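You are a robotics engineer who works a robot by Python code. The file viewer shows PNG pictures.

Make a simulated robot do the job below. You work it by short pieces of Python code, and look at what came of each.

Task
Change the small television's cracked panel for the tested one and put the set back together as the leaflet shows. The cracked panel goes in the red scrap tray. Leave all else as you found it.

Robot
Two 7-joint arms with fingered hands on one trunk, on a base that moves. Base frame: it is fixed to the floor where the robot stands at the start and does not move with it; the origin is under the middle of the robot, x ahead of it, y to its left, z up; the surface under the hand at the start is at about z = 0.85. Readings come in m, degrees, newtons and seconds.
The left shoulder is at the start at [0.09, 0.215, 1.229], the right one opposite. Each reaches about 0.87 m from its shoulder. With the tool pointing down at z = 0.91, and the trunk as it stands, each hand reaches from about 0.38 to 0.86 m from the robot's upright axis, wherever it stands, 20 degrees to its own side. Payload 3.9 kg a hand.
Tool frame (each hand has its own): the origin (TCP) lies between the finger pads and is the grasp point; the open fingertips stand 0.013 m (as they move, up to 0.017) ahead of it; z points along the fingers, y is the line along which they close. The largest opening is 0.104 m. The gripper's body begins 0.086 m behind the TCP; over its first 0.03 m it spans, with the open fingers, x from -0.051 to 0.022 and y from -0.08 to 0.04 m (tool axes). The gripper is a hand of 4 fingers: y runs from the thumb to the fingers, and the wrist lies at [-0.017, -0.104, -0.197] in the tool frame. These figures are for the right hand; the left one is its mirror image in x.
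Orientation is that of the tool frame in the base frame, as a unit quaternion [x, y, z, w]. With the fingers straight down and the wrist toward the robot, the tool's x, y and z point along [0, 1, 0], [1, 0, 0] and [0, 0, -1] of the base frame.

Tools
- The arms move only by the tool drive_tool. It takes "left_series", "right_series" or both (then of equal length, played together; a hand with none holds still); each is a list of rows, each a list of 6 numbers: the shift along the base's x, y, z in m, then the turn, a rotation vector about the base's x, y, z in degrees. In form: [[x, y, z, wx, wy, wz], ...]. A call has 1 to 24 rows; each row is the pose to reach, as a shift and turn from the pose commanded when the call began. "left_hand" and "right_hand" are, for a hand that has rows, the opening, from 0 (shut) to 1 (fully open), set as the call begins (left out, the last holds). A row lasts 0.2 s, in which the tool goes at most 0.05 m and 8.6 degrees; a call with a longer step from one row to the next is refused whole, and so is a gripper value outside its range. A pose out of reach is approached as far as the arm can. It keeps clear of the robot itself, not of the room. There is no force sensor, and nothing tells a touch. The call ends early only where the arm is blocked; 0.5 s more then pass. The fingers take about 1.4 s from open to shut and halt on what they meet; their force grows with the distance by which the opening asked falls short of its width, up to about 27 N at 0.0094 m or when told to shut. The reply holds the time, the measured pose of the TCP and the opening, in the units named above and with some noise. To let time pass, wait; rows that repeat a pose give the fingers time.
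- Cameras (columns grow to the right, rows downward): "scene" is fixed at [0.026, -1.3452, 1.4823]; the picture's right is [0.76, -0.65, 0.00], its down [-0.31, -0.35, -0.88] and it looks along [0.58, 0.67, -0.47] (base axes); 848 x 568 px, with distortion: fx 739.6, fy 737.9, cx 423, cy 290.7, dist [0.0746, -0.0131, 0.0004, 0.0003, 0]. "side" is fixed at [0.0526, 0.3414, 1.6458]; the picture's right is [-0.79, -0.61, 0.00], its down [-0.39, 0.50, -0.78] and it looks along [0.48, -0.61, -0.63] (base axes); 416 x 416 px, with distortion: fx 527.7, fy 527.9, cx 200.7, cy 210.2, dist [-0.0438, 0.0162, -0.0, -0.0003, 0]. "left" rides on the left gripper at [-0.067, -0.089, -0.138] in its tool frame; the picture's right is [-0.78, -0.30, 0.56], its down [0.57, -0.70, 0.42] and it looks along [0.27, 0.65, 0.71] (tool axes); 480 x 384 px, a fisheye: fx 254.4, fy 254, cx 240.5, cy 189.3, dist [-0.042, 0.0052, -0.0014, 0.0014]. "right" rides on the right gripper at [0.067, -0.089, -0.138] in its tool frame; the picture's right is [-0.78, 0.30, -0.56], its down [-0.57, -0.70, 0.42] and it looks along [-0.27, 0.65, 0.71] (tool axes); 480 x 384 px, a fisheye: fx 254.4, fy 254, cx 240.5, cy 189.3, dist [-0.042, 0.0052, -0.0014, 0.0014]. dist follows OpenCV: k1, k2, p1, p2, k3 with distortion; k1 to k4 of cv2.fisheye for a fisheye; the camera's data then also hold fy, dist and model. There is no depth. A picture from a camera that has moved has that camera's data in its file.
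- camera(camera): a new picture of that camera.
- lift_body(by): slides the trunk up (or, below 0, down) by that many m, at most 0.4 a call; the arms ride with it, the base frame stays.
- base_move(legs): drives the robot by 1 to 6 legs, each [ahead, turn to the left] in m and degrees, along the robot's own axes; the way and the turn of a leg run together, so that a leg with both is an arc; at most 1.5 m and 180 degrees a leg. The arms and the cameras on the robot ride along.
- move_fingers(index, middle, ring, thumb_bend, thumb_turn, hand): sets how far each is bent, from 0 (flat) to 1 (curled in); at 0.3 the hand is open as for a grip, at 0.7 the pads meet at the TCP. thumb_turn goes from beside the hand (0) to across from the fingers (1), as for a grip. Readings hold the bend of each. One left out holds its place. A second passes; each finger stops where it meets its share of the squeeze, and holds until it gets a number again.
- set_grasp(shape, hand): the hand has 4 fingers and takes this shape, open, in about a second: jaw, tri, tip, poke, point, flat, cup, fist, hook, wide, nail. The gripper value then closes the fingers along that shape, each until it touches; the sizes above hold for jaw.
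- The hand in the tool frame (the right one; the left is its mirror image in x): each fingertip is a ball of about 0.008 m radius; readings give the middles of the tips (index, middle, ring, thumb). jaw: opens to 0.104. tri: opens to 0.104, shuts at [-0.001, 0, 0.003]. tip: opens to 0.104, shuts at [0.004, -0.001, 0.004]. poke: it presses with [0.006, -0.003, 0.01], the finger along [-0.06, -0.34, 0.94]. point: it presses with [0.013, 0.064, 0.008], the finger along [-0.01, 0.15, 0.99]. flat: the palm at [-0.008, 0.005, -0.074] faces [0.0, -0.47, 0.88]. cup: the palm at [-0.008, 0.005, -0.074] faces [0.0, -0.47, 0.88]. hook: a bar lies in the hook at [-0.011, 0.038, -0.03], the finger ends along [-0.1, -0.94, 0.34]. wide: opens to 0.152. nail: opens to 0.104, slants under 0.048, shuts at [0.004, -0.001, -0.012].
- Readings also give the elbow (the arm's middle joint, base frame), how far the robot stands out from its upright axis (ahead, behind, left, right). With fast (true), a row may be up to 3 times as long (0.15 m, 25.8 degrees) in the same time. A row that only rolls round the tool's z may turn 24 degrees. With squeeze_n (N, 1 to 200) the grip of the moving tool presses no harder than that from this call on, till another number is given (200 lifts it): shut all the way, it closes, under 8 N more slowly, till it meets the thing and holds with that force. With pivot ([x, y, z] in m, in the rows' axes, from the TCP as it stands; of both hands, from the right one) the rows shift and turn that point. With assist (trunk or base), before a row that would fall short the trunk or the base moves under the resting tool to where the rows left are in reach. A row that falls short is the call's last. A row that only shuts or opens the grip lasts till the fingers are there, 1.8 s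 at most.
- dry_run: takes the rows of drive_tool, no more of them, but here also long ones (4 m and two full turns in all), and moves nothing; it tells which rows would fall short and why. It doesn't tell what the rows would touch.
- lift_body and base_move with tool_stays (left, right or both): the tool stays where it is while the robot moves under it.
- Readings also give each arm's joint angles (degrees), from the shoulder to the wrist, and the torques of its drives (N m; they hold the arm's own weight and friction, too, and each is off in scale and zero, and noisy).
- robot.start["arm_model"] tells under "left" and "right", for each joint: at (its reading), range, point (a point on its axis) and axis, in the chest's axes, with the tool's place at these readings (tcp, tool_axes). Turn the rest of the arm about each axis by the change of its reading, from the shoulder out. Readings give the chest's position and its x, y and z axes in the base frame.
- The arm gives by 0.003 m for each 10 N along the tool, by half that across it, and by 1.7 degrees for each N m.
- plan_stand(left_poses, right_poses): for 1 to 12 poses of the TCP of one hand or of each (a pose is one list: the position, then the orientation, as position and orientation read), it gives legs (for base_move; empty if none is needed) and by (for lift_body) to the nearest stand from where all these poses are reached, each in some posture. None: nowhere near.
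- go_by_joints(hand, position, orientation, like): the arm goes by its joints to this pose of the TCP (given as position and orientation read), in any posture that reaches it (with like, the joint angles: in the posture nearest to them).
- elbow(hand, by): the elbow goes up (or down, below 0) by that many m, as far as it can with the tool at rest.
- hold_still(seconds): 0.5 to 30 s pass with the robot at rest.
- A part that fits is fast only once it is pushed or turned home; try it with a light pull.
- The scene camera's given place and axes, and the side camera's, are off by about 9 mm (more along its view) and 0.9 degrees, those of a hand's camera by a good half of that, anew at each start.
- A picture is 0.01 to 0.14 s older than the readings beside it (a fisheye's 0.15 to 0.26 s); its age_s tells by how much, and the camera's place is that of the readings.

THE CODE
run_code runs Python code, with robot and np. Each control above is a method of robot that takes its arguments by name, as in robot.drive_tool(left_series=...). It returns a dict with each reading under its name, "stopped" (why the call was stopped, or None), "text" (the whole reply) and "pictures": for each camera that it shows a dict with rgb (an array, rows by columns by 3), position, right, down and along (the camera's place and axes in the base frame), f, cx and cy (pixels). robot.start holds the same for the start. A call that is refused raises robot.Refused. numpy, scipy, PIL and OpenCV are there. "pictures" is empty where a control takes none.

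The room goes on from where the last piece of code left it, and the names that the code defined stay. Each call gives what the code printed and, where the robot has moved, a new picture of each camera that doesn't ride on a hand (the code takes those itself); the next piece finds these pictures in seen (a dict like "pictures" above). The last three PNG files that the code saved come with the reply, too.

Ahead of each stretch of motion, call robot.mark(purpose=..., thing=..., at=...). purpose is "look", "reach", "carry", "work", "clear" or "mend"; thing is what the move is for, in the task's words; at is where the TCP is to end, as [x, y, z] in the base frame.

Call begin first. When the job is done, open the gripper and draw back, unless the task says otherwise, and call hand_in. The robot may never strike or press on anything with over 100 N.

Request:
begin()

```text
The code runs in /workdir/runs/start0.
time_s: 0.0
left_position: [0.5881, -0.0711, 1.2033]
left_orientation: [0.707, 0.708, 0.0, 0.0]
left_width: 0.1036
left_shape: jaw
left_bend: [0.3, 0.3, 0.3, 0.3, 0.98]
left_fingertips: [[-0.0119, 0.0588, 0.0035], [0.0113, 0.0593, 0.0045], [0.0346, 0.0606, 0.0001], [0.0002, -0.0607, 0.0008]]
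left_joint angles: [104.1, 36.1, -64.8, 74.9, -107.8, 88.7, -120.1]
left_joint torques: [17.08, 4.58, 8.22, -1.62, 0.17, -0.34, 0.07]
left_elbow: [0.3625, 0.256, 1.3261]
right_position: [0.3392, -0.4015, 1.0831]
right_orientation: [0.706, 0.708, 0.0, 0.0]
right_width: 0.1037
right_shape: jaw
right_bend: [0.3, 0.3, 0.3, 0.3, 0.98]
right_fingertips: [[0.0123, 0.0589, 0.0028], [-0.0108, 0.0605, 0.0036], [-0.0346, 0.0589, -0.0006], [-0.0001, -0.0603, 0.0006]]
right_joint angles: [-5.0, 35.6, 58.0, 132.9, -117.6, 115.2, 172.5]
right_joint torques: [4.34, 9.33, 3.11, 1.69, 0.58, -0.67, 0.09]
right_elbow: [0.0614, -0.415, 0.9827]
trunk travel left (down, up): [-0.658, 0.282]
robot x, y, heading: [-0.0021, 0.002, -0.3]
stands out: [0.666, 0.235, 0.327, 0.52]
chest position: [0.0005, -0.0004, 1.2048]
chest axes: [[1.0, 0.0, -0.0002], [0.0, 1.0, 0.0001], [0.0002, -0.0001, 1.0]]
at 0 s; pictures: scene, side
```

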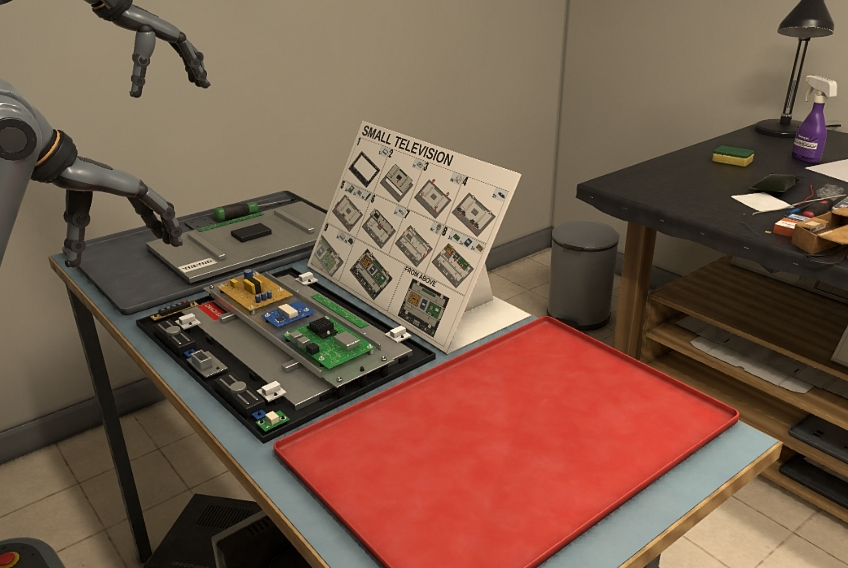

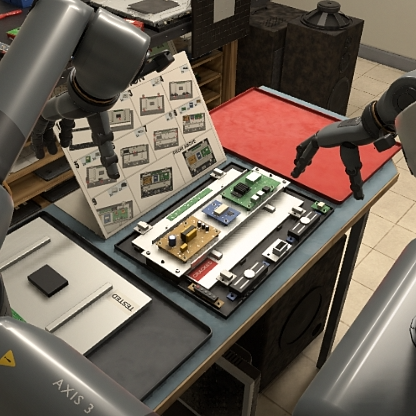

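```python
import numpy as np, cv2
from PIL import Image
print(robot.start.keys())
print(robot.start['arm_model'])
P={}
for c in ['scene','side','left','right']:
    r=robot.camera(camera=c)
    p=r['pictures'][c]; P[c]=p
    print(c,{k:v for k,v in p.items() if k!='rgb'})
def save(im,name,crop=None,s=1):
    if crop: im=im[crop[1]:crop[3],crop[0]:crop[2]]
    im=cv2.resize(im,None,fx=s,fy=s,interpolation=cv2.INTER_CUBIC)
    Image.fromarray(im).save(name)
save(P['scene']['rgb'],'a.png',(290,100,540,370),4)
save(P['left']['rgb'],'b.png',None,2)
save(P['right']['rgb'],'c.png',None,2)
```

```text
dict_keys(['stopped', 'text', 'time_s', 'left_position', 'left_orientation', 'left_width', 'left_shape', 'left_bend', 'left_fingertips', 'left_joint angles', 'left_joint torques', 'left_elbow', 'right_position', 'right_orientation', 'right_width', 'right_shape', 'right_bend', 'right_fingertips', 'right_joint angles', 'right_joint torques', 'right_elbow', 'trunk travel left (down, up)', 'robot x, y, heading', 'stands out', 'chest position', 'chest axes', 'pictures', 'arm_model'])
{'left': {'at': [104.08, 36.06, -64.83, 74.87, -107.78, 88.74, -120.1], 'range': [[-66.0, 170.0], [-23.0, 147.0], [-147.0, 147.0], [2.0, 144.0], [-164.0, 164.0], [-115.0, 115.0], [-172.0, 172.0]], 'point': [[0.0698, 0.1537, 0.0001], [0.0897, 0.2157, 0.0245], [0.1693, 0.2366, 0.0518], [0.3605, 0.2567, 0.122], [0.4306, 0.1768, 0.1604], [0.484, -0.0545, 0.1943], [0.5171, -0.0545, 0.1504]], 'axis': [[0.0, -0.9554, -0.2954], [-0.2435, -0.2865, 0.9266], [-0.9178, -0.241, -0.3157], [0.3538, -0.1351, -0.9255], [-0.4137, 0.8649, -0.2844], [0.6907, 0.5017, 0.5208], [-0.602, 0.0001, 0.7985]], 'slides': [False, False, False, False, False, False, False], 'tcp': [0.5885, -0.0713, -0.0022], 'tool_axes': [[-0.0001, 1.0, -0.0002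], [1.0, 0.0001, 0.0003], [0.0003, -0.0002, -1.0]]}, 'right': {'at': [-4.97, 35.64, 57.95, 132.92, -117.6, 115.16, 172.46], 'range': [[-66.0, 170.0], [-23.0, 147.0], [-147.0, 147.0], [2.0, 144.0], [-164.0, 164.0], [-115.0, 115.0], [-172.0, 172.0]], 'point': [[0.0698, -0.1534, 0.0001], [0.068, -0.2229, 0.0002], [0.0609, -0.2733, -0.07], [0.0607, -0.412, -0.2204], [0.1203, -0.4519, -0.133], [0.2334, -0.4183, 0.0758], [0.2665, -0.4183, 0.0319]], 'axis': [[0.0, -0.9553, 0.2957], [-0.9963, 0.0256, 0.0826], [-0.082, -0.5818, -0.8092], [-0.8299, -0.4096, 0.3787], [0.4599, -0.1183, 0.88], [0.1047, 0.9914, 0.0785], [0.6025, -0.0004, -0.7981]], 'slides': [False, False, False, False, False, False, False], 'tcp': [0.338, -0.4016, -0.1206], 'tool_axes': [[-0.0001, 1.0, -0.0006], [1.0, 0.0001, 0.0009], [0.0009, -0.0006, -1.0]]}}
scene {'position': array([ 0.026 , -1.3452,  1.4823]), 'right': array([ 0.7574, -0.6529,  0.    ]), 'down': array([-0.3059, -0.3548, -0.8835]), 'along': array([ 0.5769,  0.6691, -0.4685]), 'f': 739.6, 'cx': 423.0, 'cy': 290.7, 'fy': 737.9, 'dist': array([ 0.0746, -0.0131,  0.0004,  0.0003,  0.    ]), 'model': 'radial', 'age_s': 0.05}
side {'position': array([0.0526, 0.3414, 1.6458]), 'right': array([-0.7889, -0.6145,  0.    ]), 'down': array([-0.3873,  0.4973, -0.7763]), 'along': array([ 0.477 , -0.6125, -0.6303]), 'f': 527.7, 'cx': 200.7, 'cy': 210.2, 'fy': 527.9, 'dist': array([-0.0438,  0.0162, -0.    , -0.0003,  0.    ]), 'model': 'radial', 'age_s': 0.047}
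left {'position': array([ 0.4999, -0.1397,  1.3408]), 'right': array([-0.2957, -0.7761, -0.557 ]), 'down': array([-0.7023,  0.5718, -0.4241]), 'along': array([ 0.6476,  0.2658, -0.7141]), 'f': 254.4, 'cx': 240.5, 'cy': 189.3, 'fy': 254.0, 'dist': array([-0.042 ,  0.0052, -0.0014,  0.0014]), 'model': 'fisheye', 'age_s': 0.242}
right {'position': array([ 0.2477, -0.335 ,  1.222 ]), 'right': array([ 0.2945, -0.7766,  0.5568]), 'down': array([-0.7019, -0.5712, -0.4255]), 'along': array([ 0.6485, -0.2655, -0.7134]), 'f': 254.4, 'cx': 240.5, 'cy': 189.3, 'fy': 254.0, 'dist': array([-0.042 ,  0.0052, -0.0014,  0.0014]), 'model': 'fisheye', 'age_s': 0.216}
at 0 s; pictures: a.png, b.png, c.png
```

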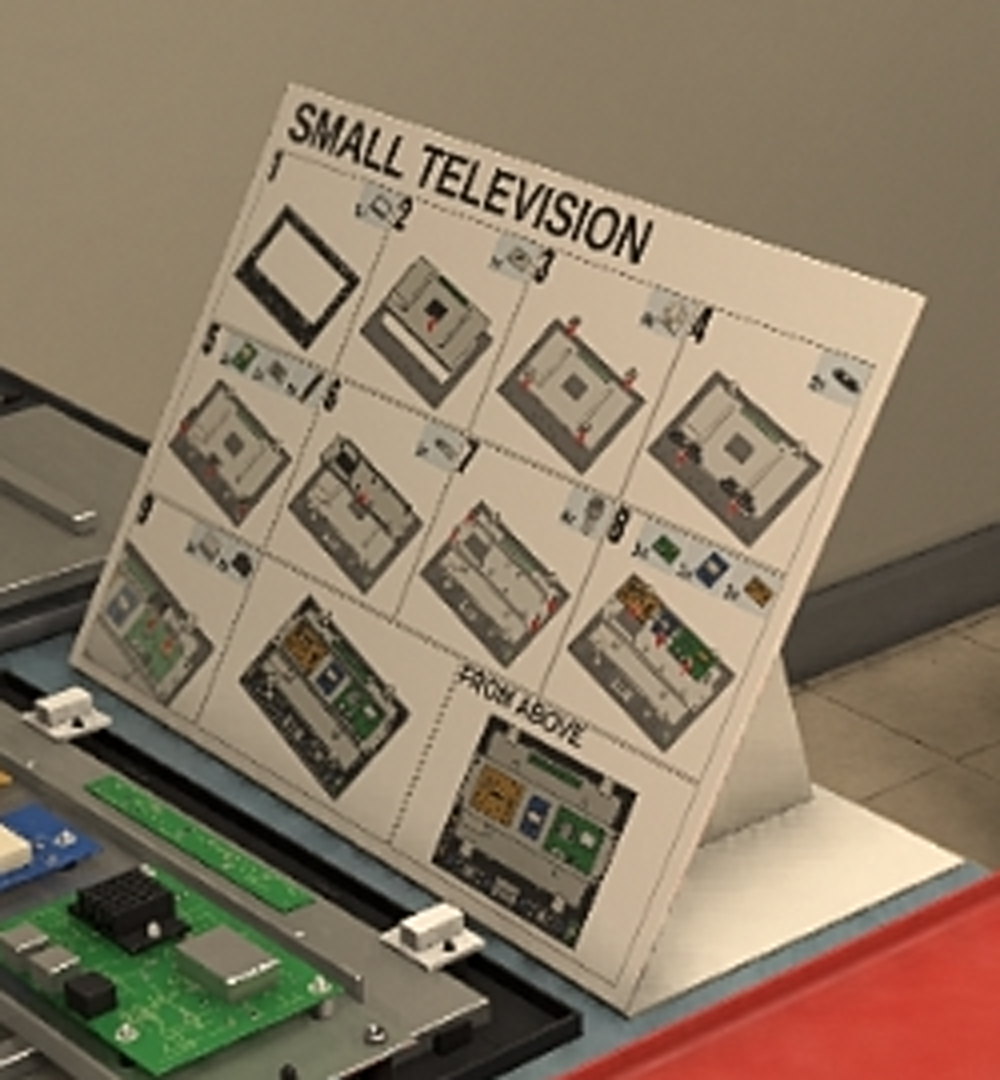

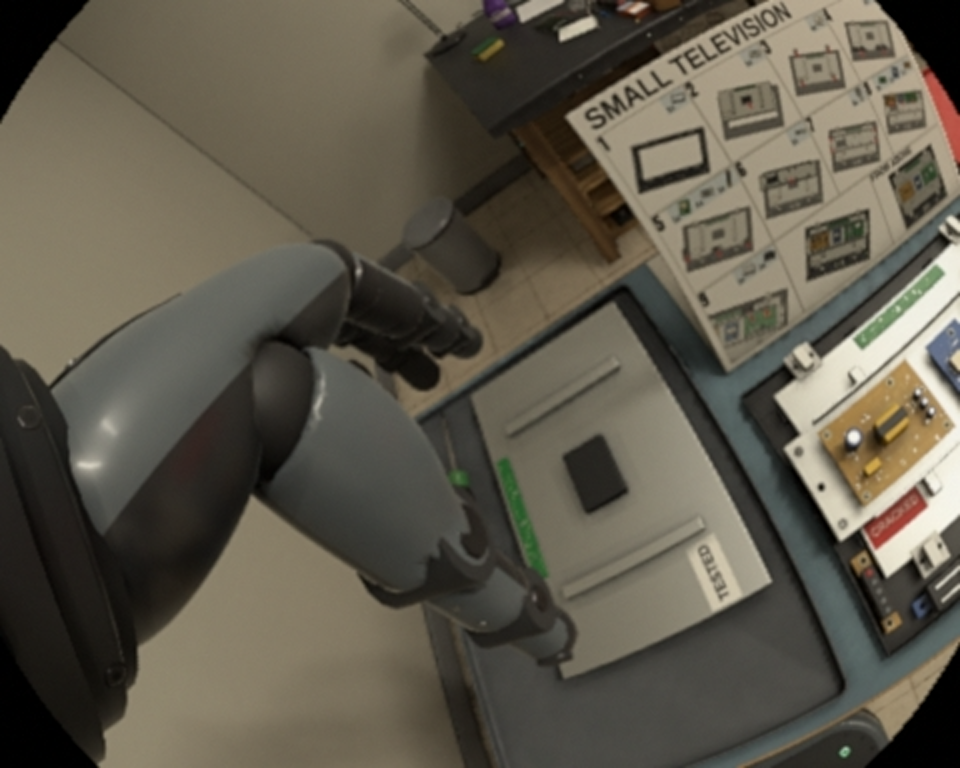

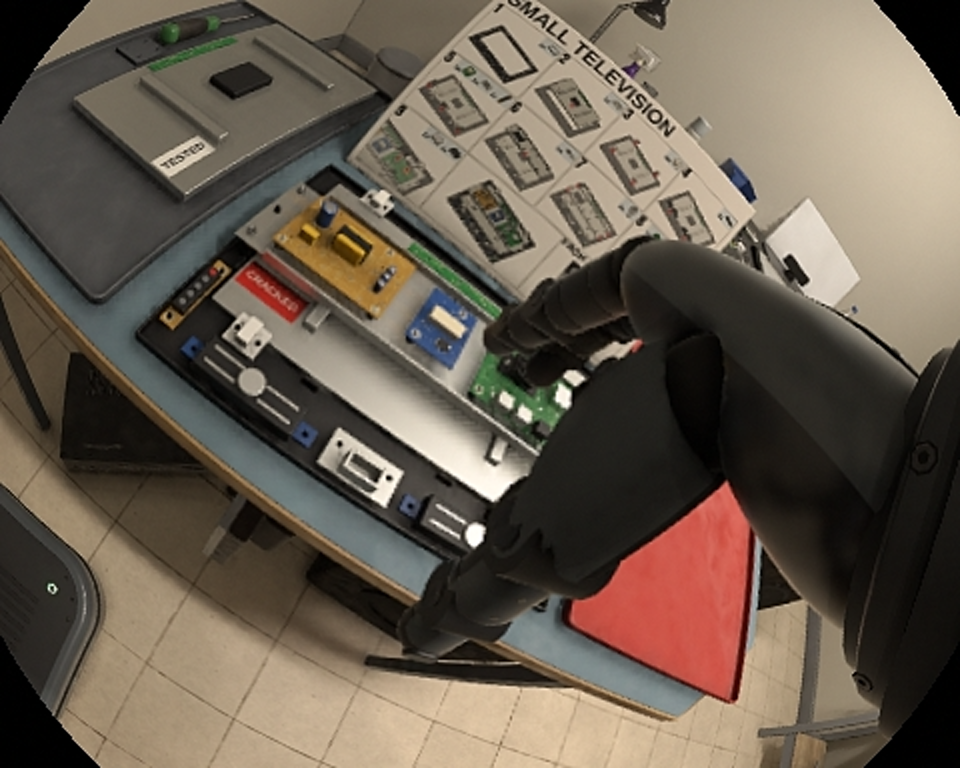

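```python
def avg(c,n=8):
    ims=[]
    for i in range(n):
        p=robot.camera(camera=c)['pictures'][c]; ims.append(p['rgb'].astype(np.float32))
    p=dict(p); p['rgb']=np.clip(np.mean(ims,0),0,255).astype(np.uint8); return p
for c in P: P[c]=avg(c)
P0=dict(P)
def save(im,name,crop=None,s=1):
    if crop: im=im[crop[1]:crop[3],crop[0]:crop[2]]
    im=cv2.resize(im,None,fx=s,fy=s,interpolation=cv2.INTER_LANCZOS4)
    Image.fromarray(im).save(name)
save(P['scene']['rgb'],'a.png',(125,250,450,450),4)
save(P['side']['rgb'],'b.png',(100,140,350,330),5)
save(P['scene']['rgb'],'c.png',(40,170,350,330),4)
```

```text
at 0 s; pictures: a.png, b.png, c.png
```

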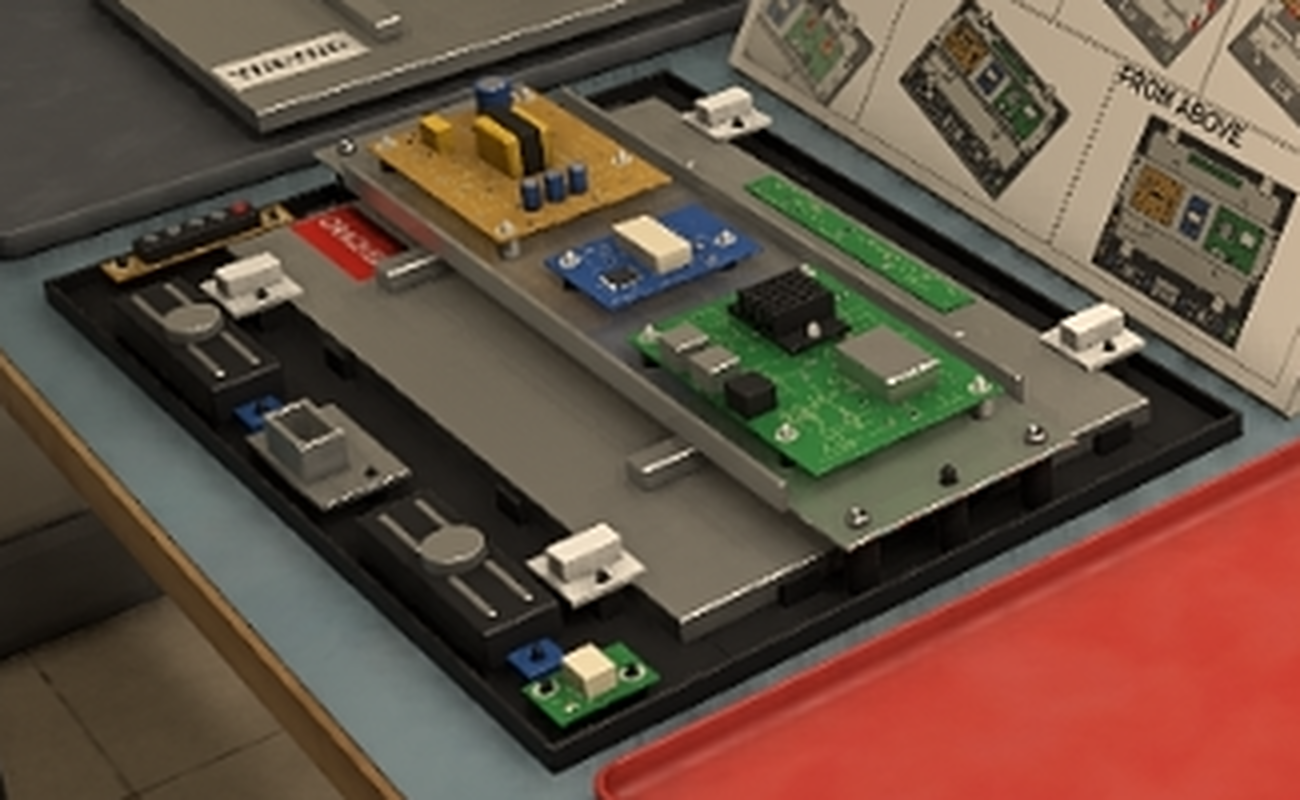

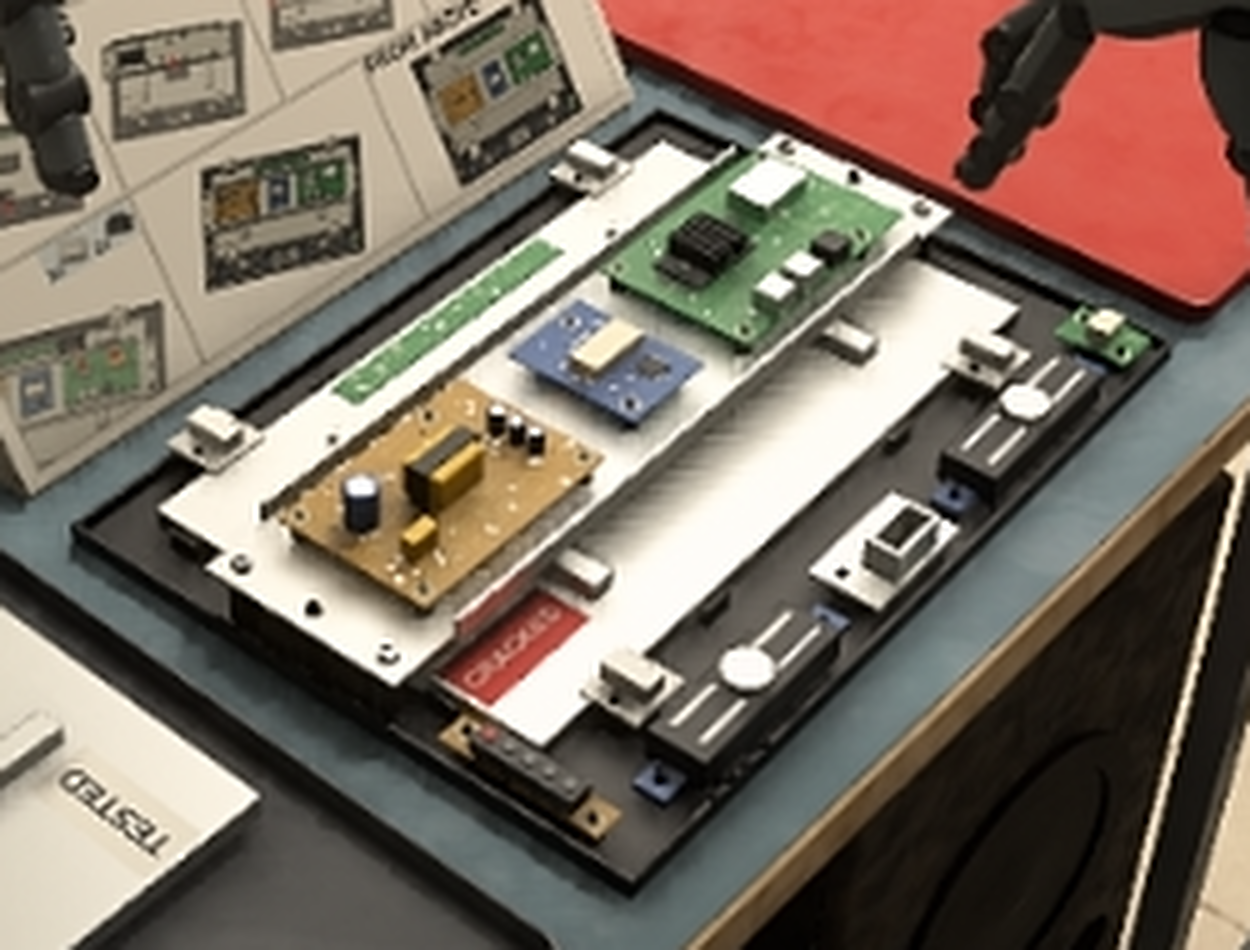

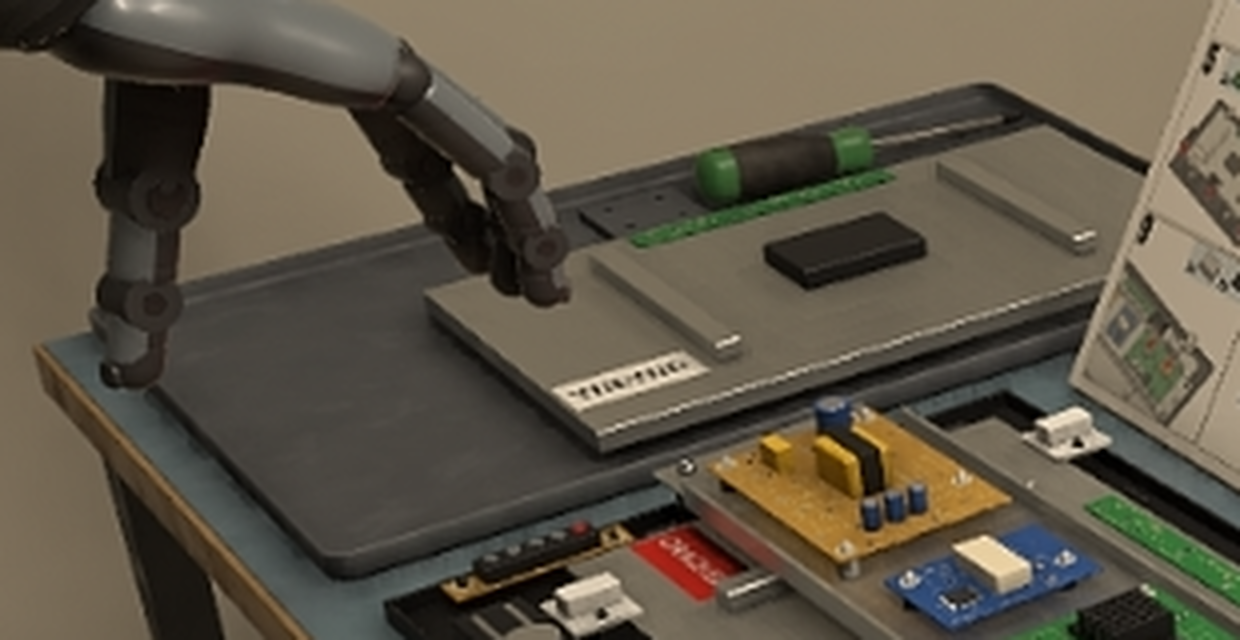

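```python
from scipy.spatial.transform import Rotation as Rot
def camR(p): 
    R=np.array([p['right'],p['down'],p['along']]).T
    u,s,vt=np.linalg.svd(R); return u@vt
def Kof(p): return np.array([[p['f'],0,p['cx']],[0,p['fy'],p['cy']],[0,0,1.]])
def proj(p,X):
    X=np.atleast_2d(np.array(X,float)); Y=(X-p['position'])@camR(p)
    d=np.array(p['dist'],float)
    if p['model']=='fisheye':
        r=np.hypot(Y[:,0],Y[:,1])+1e-12; th=np.arctan2(r,Y[:,2])
        td=th*(1+d[0]*th**2+d[1]*th**4+d[2]*th**6+d[3]*th**8)
        x=Y[:,0]/r*td; y=Y[:,1]/r*td
    else:
        a=Y[:,0]/Y[:,2]; b=Y[:,1]/Y[:,2]; r2=a*a+b*b
        k=1+d[0]*r2+d[1]*r2**2+d[4]*r2**3
        x=a*k+2*d[2]*a*b+d[3]*(r2+2*a*a); y=b*k+d[2]*(r2+2*b*b)+2*d[3]*a*b
    return np.stack([p['f']*x+p['cx'],p['fy']*y+p['cy']],1)
def ray(p,uv):
    uv=np.array(uv,float).reshape(-1,1,2); d=np.array(p['dist'],float)
    if p['model']=='fisheye':
        x=(uv[:,0,0]-p['cx'])/p['f']; y=(uv[:,0,1]-p['cy'])/p['fy']; td=np.hypot(x,y)+1e-12; th=td.copy()
        for i in range(20): th=td/(1+d[0]*th**2+d[1]*th**4+d[2]*th**6+d[3]*th**8)
        v=np.stack([x/td*np.sin(th),y/td*np.sin(th),np.cos(th)],1)
    else:
        n=cv2.undistortPoints(uv,Kof(p),d).reshape(-1,2); v=np.c_[n,np.ones(len(n))]; v/=np.linalg.norm(v,axis=1)[:,None]
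    return v@camR(p).T
def onz(p,uv,z):
    v=ray(p,uv); t=(z-p['position'][2])/v[:,2]; return p['position']+v*t[:,None]
def tri(obs):
    A=np.zeros((3,3));b=np.zeros(3)
    for p,uv in obs:
        v=ray(p,uv)[0]; M=np.eye(3)-np.outer(v,v); A+=M; b+=M@p['position']
    X=np.linalg.solve(A,b)
    return X,[np.round(proj(p,X)[0]-np.array(uv),1) for p,uv in obs]
def plane_view(p,o,ex,ey,w,h,res):
    u,v=np.meshgrid(np.arange(int(w/res)),np.arange(int(h/res)))
    X=np.array(o)+u[...,None]*res*np.array(ex)+v[...,None]*res*np.array(ey)
    m=proj(p,X.reshape(-1,3)).reshape(u.shape+(2,)).astype(np.float32)
    return cv2.remap(p['rgb'],m[...,0],m[...,1],cv2.INTER_CUBIC)
def top(p,x0,x1,y0,y1,z,res=0.001,grid=0.05):
    im=plane_view(p,[x1,y1,z],[0,-1,0],[-1,0,0],y1-y0,x1-x0,res).copy()
    if grid:
        for x in np.arange(np.ceil(x0/grid)*grid,x1,grid):
            r=int(round((x1-x)/res)); cv2.line(im,(0,r),(8,r),(0,255,255),1); cv2.putText(im,'%.3f'%x,(10,r+4),0,0.35,(0,255,255),1)
            for y in np.arange(np.ceil(y0/grid)*grid,y1,grid):
                c=int(round((y1-y)/res)); cv2.drawMarker(im,(c,r),(0,255,255),cv2.MARKER_CROSS,5,1)
        for y in np.arange(np.ceil(y0/grid)*grid,y1,grid):
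            c=int(round((y1-y)/res)); cv2.putText(im,'%.3f'%y,(c-20,12),0,0.35,(0,255,255),1)
    return im
src=np.float32([[290+290/4,100+85/4],[290+925/4,100+297/4],[290+628/4,100+1015/4],[290+70/4,100+665/4]])
H=cv2.getPerspectiveTransform(src,np.float32([[0,0],[1400,0],[1400,1100],[0,1100]]))
Image.fromarray(cv2.warpPerspective(P['scene']['rgb'],H,(1400,1100),flags=cv2.INTER_LANCZOS4)).save('a.png')
Image.fromarray(top(P['scene'],0.2,0.95,-1.15,0.35,0.85)).save('b.png')
Image.fromarray(top(P['side'],0.2,0.95,-1.15,0.35,0.85)).save('c.png')
```

```text
at 0 s; pictures: a.png, b.png, c.png
```

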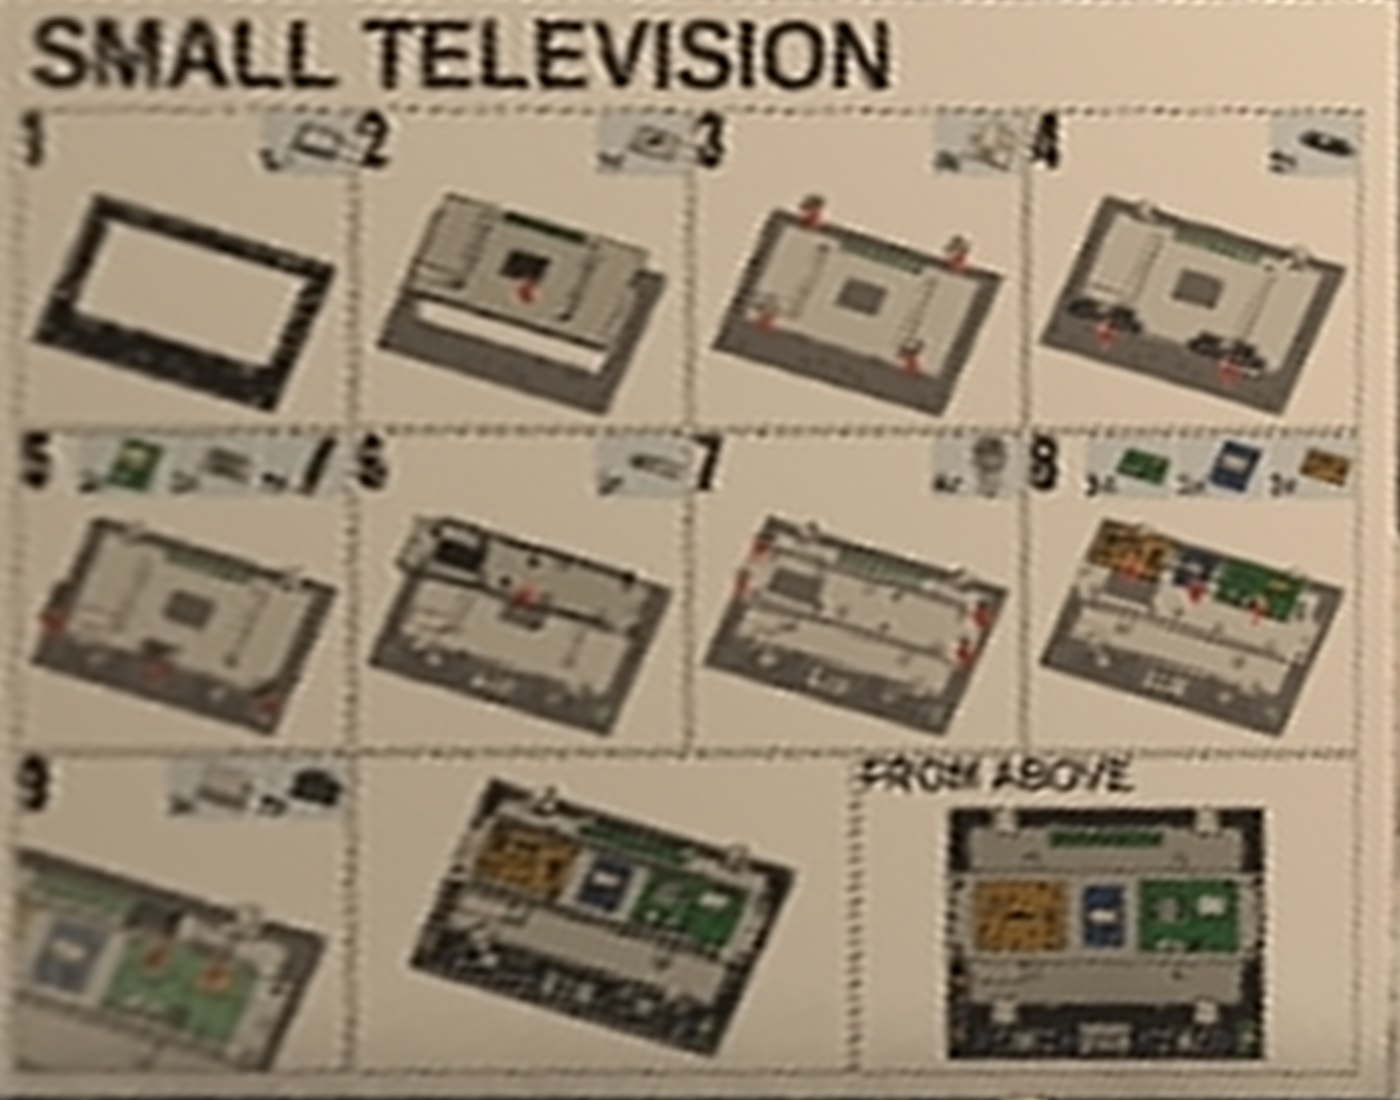

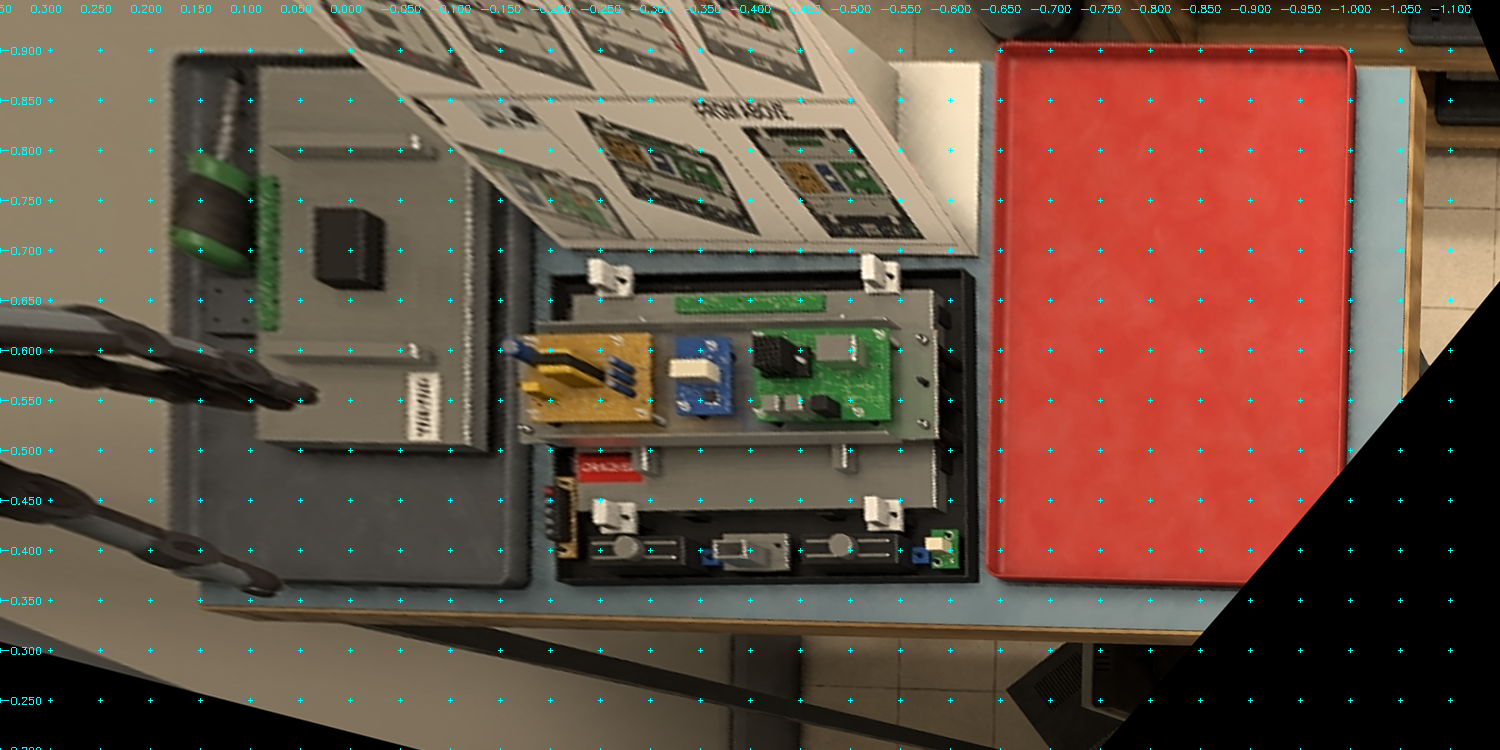

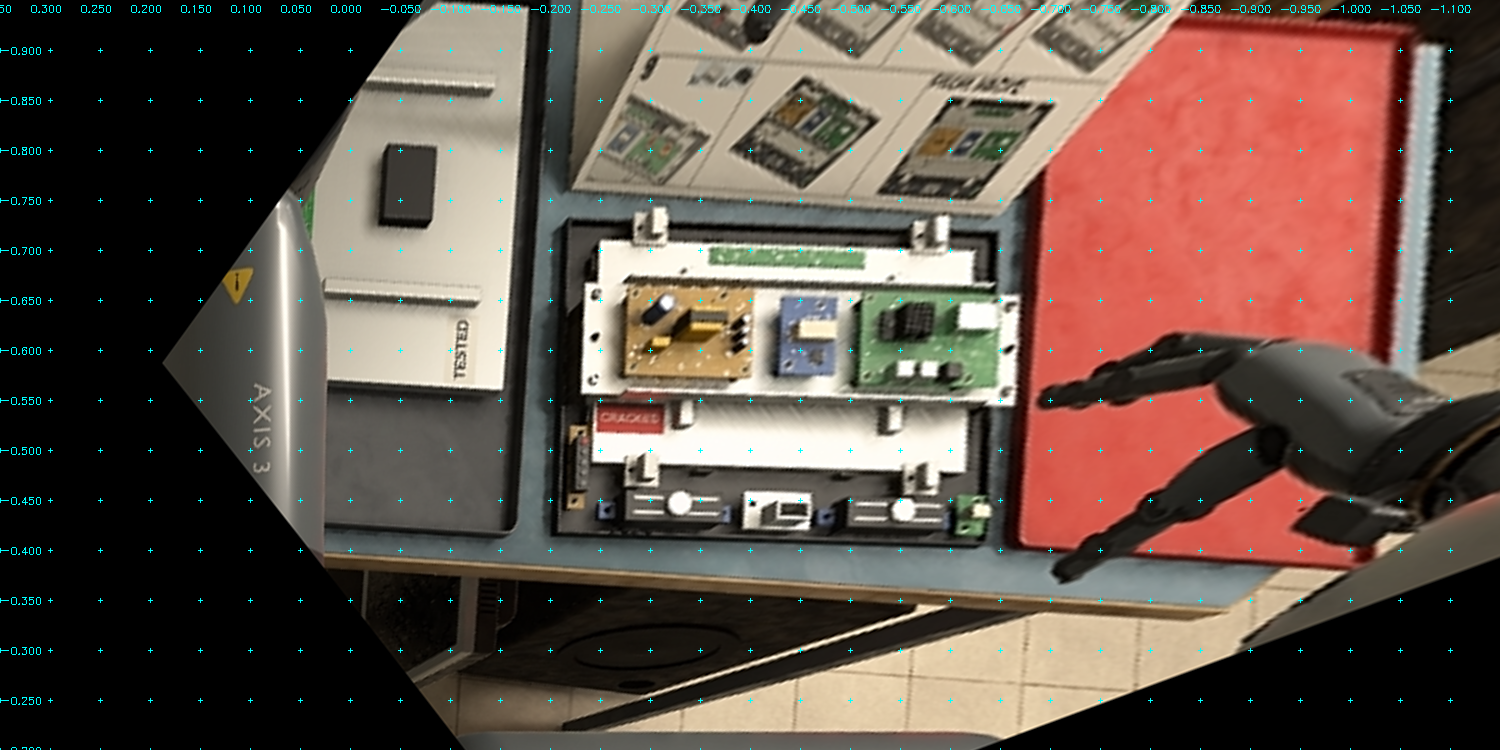

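```python
r=robot.camera(camera='right'); print(r.keys()); print(r['text'])
L=[]
for i in range(10):
    r=robot.camera(camera='right'); p=r['pictures']['right']
    L.append(np.r_[p['position'],p['along'],p['right']])
L=np.array(L); print(L.mean(0),L.std(0))
save(P['right']['rgb'],'a.png',(50,60,310,300),5)
save(P['right']['rgb'],'b.png',(0,0,240,160),5)
save(P['left']['rgb'],'c.png',(200,120,480,384),4)
```

```text
dict_keys(['stopped', 'text', 'taken', 'pictures'])
taken
[ 0.2477 -0.335   1.222   0.6485 -0.2655 -0.7134  0.2945 -0.7766  0.5568] [2.77555756e-17 0.00000000e+00 2.22044605e-16 1.11022302e-16
 5.55111512e-17 0.00000000e+00 5.55111512e-17 1.11022302e-16
 0.00000000e+00]
at 0 s; pictures: a.png, b.png, c.png
```

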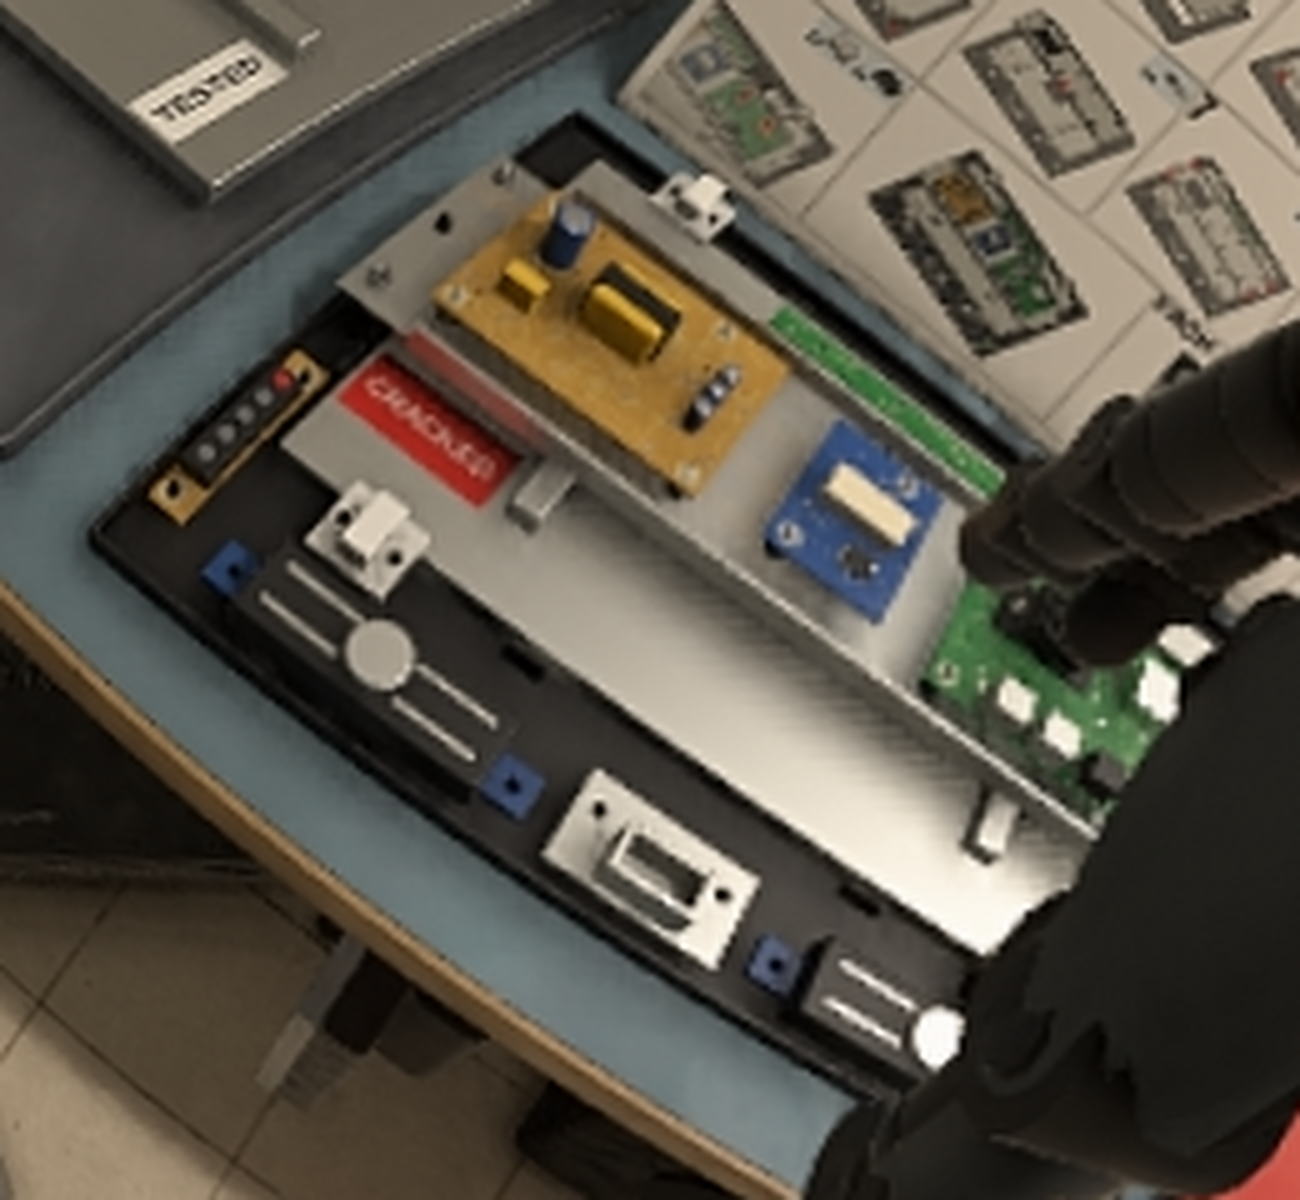

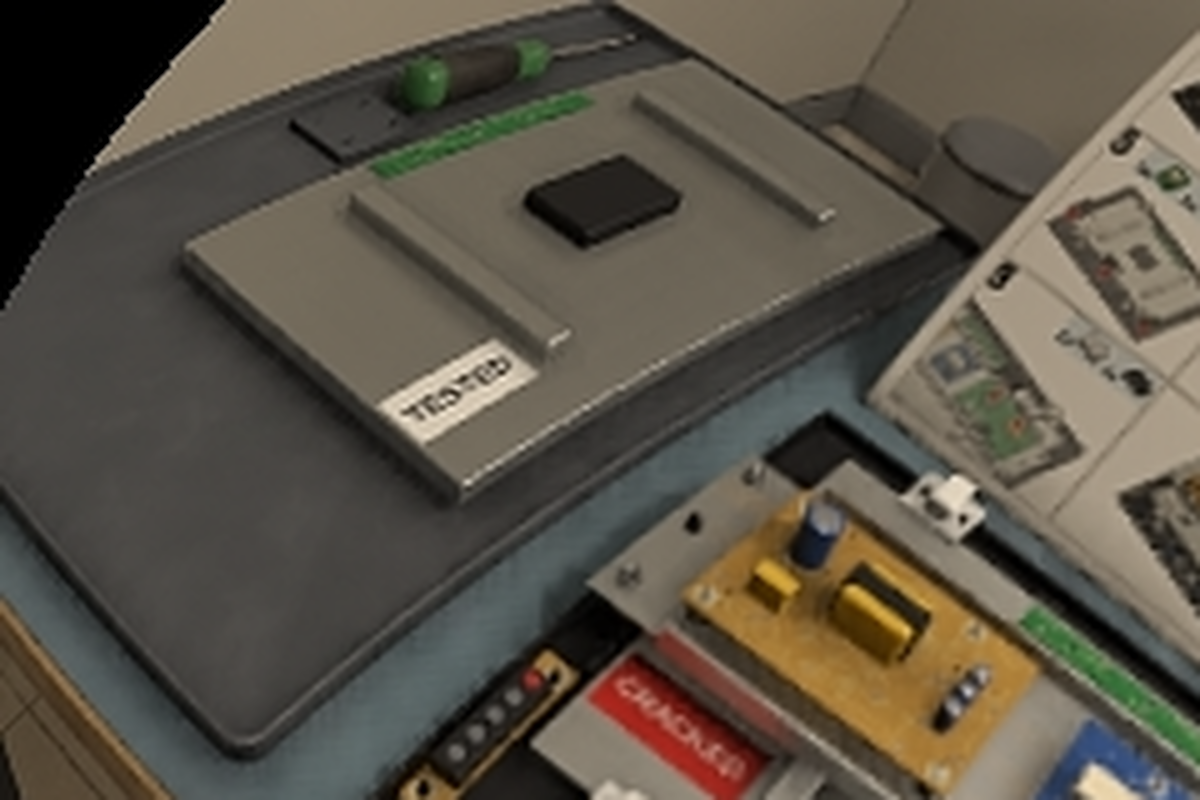

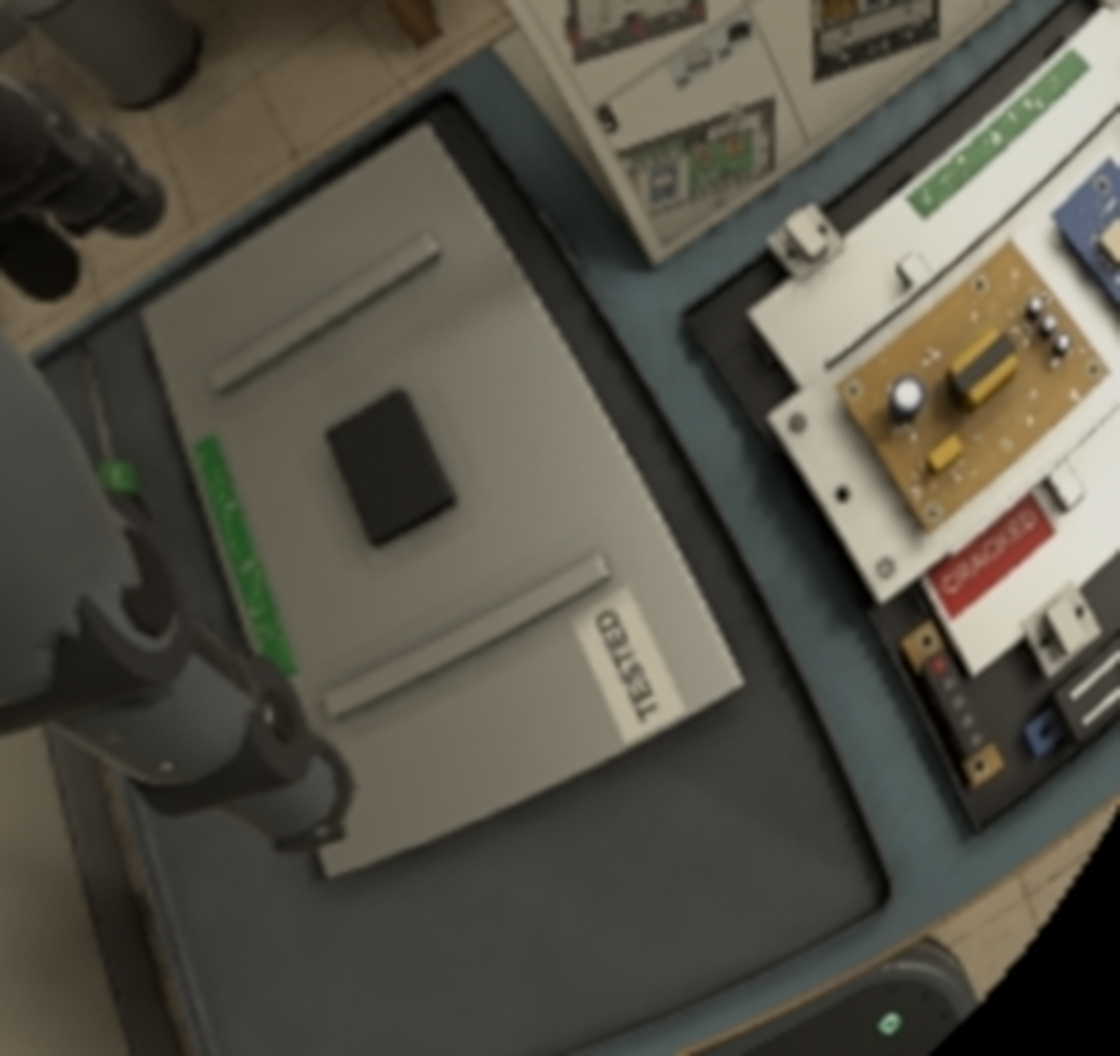

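```python
from scipy.optimize import least_squares
def Z(o,s): return lambda u,v:(o[0]+(u+.5)/s-.5,o[1]+(v+.5)/s-.5)
sc=Z((125,250),4); sc2=Z((40,170),4); sd=Z((100,140),5); ri=Z((50,60),5); ri2=Z((0,0),5); le=Z((200,120),4)
OB={
'sLN':dict(scene=sc(347,146),side=sd(388,655),right=ri(377,275),left=le(885,568)),
'sLF':dict(side=sd(241,564),right=ri(504,175),left=le(797,423)),
'pinL':dict(side=sd(313,607),right=ri(443,222),left=le(842,494)),
'sRN':dict(scene=sc(858,517),side=sd(922,208)),
'sRF':dict(scene=sc(1036,434),side=sd(786,147)),
'pinR':dict(scene=sc(948,474),side=sd(853,176)),
'red':dict(scene=sc(240,208),side=sd(489,735),right=ri(283,380),left=le(938,665)),
'chLN':dict(scene=sc(315,155),side=sd(397,686),right=ri(336,283),left=le(881,603)),
'tNR':dict(scene=sc(257,115),side=sd(260,797),right=ri(212,187),left=le(744,684)),
'bLF':dict(scene=sc(668,70),side=sd(72,527),right=ri(578,112),left=le(684,315)),
'bLN':dict(scene=sc(45,283),side=sd(632,880),right=ri(90,533),left=le(978,828)),
'bRN':dict(scene=sc(553,752),side=sd(1170,342)),
'bRF':dict(scene=sc(1241,410),side=sd(657,110)),
'spL':dict(scene=sc(193,318),side=sd(746,665),right=ri(380,652)),
'spR':dict(scene=sc(452,543),side=sd(1025,400),right=ri(940,1035)),
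'pLN':dict(side=sd(540,745),right=ri(281,440),left=le(975,675)),
'pRN':dict(scene=sc(682,620),side=sd(1019,308)),
'pRF':dict(scene=sc(1148,400),side=sd(665,141)),
'pLF':dict(scene=sc(648,99),side=sd(159,510),right=ri(598,160),left=le(748,313)),
'leafLL':dict(scene=sc(730,68),side=sd(28,497),right=ri(617,100),left=le(657,265)),
'cap':dict(scene=sc(492,85),side=sd(360,488),right=ri(573,217),left=le(907,393)),
'blN':dict(scene=sc(569,259),side=sd(630,403),right=ri(789,532)),
'blF':dict(scene=sc(725,238),side=sd(570,321),right=ri(908,484),left=le(1101,185)),
'gLF':dict(scene=sc(767,176),side=sd(331,388),right=ri(781,308),left=le(906,197)),
'gLN':dict(scene=sc(745,187),side=sd(352,404),right=ri(768,325),left=le(924,219)),
'tNL':dict(scene=sc2(425,293),right=ri2(183,248),left=le(325,877)),
'tFR':dict(right=ri2(941,230),left=le(430,124)),
'tFL':dict(scene=sc2(1040,124),right=ri2(690,58),left=le(141,315)),
'leafTL':dict(scene=(290+290/4-.4,100+85/4-.4),left=(566/2,118/2)),
'drvtip':dict(scene=sc2(1018,118),right=ri2(635,38),left=le(85,352)),
}
def adj(p,d):
    q=dict(p); R=Rot.from_rotvec(d[3:]).as_matrix()@camR(p); q['position']=p['position']+d[:3]
    q['right'],q['down'],q['along']=R.T; return q
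cams=['scene','side','left','right']; sig={'scene':(.006,.52),'side':(.006,.52),'left':(.003,.3),'right':(.003,.3)}
names=list(OB)
X0=np.array([tri([(P0[c],uv) for c,uv in OB[n].items()])[0] for n in names])
def res(x):
    D=x[:24].reshape(4,6); X=x[24:].reshape(-1,3); out=[]
    for i,c in enumerate(cams):
        q=adj(P0[c],D[i]); idx=[k for k,n in enumerate(names) if c in OB[n]]
        out+=list(((proj(q,X[idx])-np.array([OB[names[k]][c] for k in idx]))/0.4).ravel())
        out+=list(D[i,:3]/sig[c][0])+list(np.degrees(D[i,3:])/sig[c][1])
    return np.array(out)
s=least_squares(res,np.r_[np.zeros(24),X0.ravel()],loss='soft_l1',x_scale=0.01)
D=s.x[:24].reshape(4,6); X=s.x[24:].reshape(-1,3)
C={c:adj(P0[c],D[i]) for i,c in enumerate(cams)}
for i,c in enumerate(cams): print(c,np.round(D[i,:3]*1000,1),np.round(np.degrees(D[i,3:]),2))
for n,x in zip(names,X): print(n,np.round(x,4),[np.round(proj(C[c],x)[0]-uv,1).tolist() for c,uv in OB[n].items()])
```

```text
scene [7.3 0.7 1.4] [ 0.91  0.43 -1.44]
side [-2.4 -0.1 -6.2] [-0.23  0.38  0.12]
left [0.2 4.1 1.2] [ 0.1   0.08 -0.15]
right [-0.9 -4.9 -0.4] [ 0.02 -0.37 -0.11]
sLN [ 0.5371 -0.2137  0.8855] [[-0.3, 0.1], [-0.3, -0.1], [-0.0, 0.1], [0.1, -0.1]]
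sLF [ 0.6174 -0.216   0.8857] [[-0.1, -0.1], [-0.2, 0.0], [0.1, -0.1]]
pinL [ 0.5769 -0.215   0.886 ] [[-0.0, 0.1], [-0.0, -0.1], [0.1, -0.1]]
sRN [ 0.5273 -0.6073  0.8858] [[-0.0, 0.1], [-0.1, -0.1]]
sRF [ 0.6078 -0.6093  0.8859] [[-0.0, 0.1], [-0.1, -0.1]]
pinR [ 0.5673 -0.6082  0.8863] [[0.0, -0.0], [0.0, 0.0]]
red [ 0.4851 -0.214   0.874 ] [[0.1, 0.0], [0.0, -0.2], [-0.3, 0.0], [-0.1, -0.1]]
chLN [ 0.5255 -0.2046  0.8823] [[-0.5, -0.1], [-0.6, 0.0], [0.2, 0.3], [0.1, -0.2]]
tNR [ 0.5329 -0.1342  0.8744] [[0.0, -0.2], [0.2, 0.0], [0.0, 0.3], [-0.3, -0.0]]
bLF [ 0.7075 -0.2054  0.8624] [[-0.3, 0.5], [0.2, -0.2], [-0.2, -0.0], [-0.4, -0.7]]
bLN [ 0.4038 -0.1979  0.862 ] [[0.2, 0.1], [0.1, 0.1], [0.3, -0.3], [0.2, 1.0]]
bRN [ 0.3937 -0.6179  0.8615] [[0.1, -0.1], [0.2, 0.2]]
bRF [ 0.6975 -0.6245  0.864 ] [[-0.1, 0.2], [-0.2, -0.5]]
spL [ 0.4232 -0.3011  0.8809] [[0.0, -0.1], [0.1, 0.3], [0.2, -0.1]]
spR [ 0.4178 -0.5148  0.8813] [[0.0, -0.1], [-0.2, 0.1], [0.1, 0.2]]
pLN [ 0.4699 -0.2273  0.8676] [[0.1, -0.3], [-0.2, 0.2], [-0.3, -0.1]]
pRN [ 0.4616 -0.5914  0.8658] [[-0.1, 0.1], [-0.1, -0.1]]
pRF [ 0.6729 -0.5978  0.8675] [[-0.0, 0.0], [-0.0, -0.0]]
pLF [ 0.6817 -0.2323  0.867 ] [[0.8, -0.4], [-0.1, 0.1], [-0.1, 0.0], [0.6, 0.4]]
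leafLL [ 0.7408 -0.2108  0.8561] [[0.4, -0.4], [0.2, 0.2], [-0.2, 0.0], [0.0, 0.1]]
cap [ 0.5883 -0.2584  0.9147] [[0.0, -0.2], [-0.2, -0.2], [0.2, 0.5], [-0.1, 0.4]]
blN [ 0.5447 -0.3888  0.8961] [[0.1, -0.0], [0.1, 0.1], [0.0, -0.1]]
blF [ 0.6002 -0.4183  0.8963] [[-0.0, -0.0], [-0.1, 0.0], [-0.4, 0.0], [0.2, -0.4]]
gLF [ 0.675  -0.3388  0.868 ] [[0.6, -0.2], [0.2, 0.6], [0.2, -0.5], [0.2, 0.7]]
gLN [ 0.6616 -0.3389  0.8668] [[-0.0, 0.1], [0.5, 0.1], [0.2, -0.4], [-0.2, -0.0]]
tNL [0.5471 0.0833 0.8719] [[-0.3, 0.2], [-0.1, -0.2], [0.0, -0.4]]
tFR [ 0.8972 -0.156   0.8727] [[0.2, 0.0], [-0.0, 0.2]]
tFL [0.9072 0.0606 0.8767] [[0.2, -0.1], [-0.2, -0.3], [0.2, 0.1]]
leafTL [ 0.889  -0.2185  1.1176] [[-0.1, 0.1], [-0.1, -0.1]]
drvtip [0.9265 0.1173 0.8596] [[-0.2, 0.2], [0.6, 0.1], [-0.2, 0.0]]
at 0 s; pictures: none, as the robot has not moved
```

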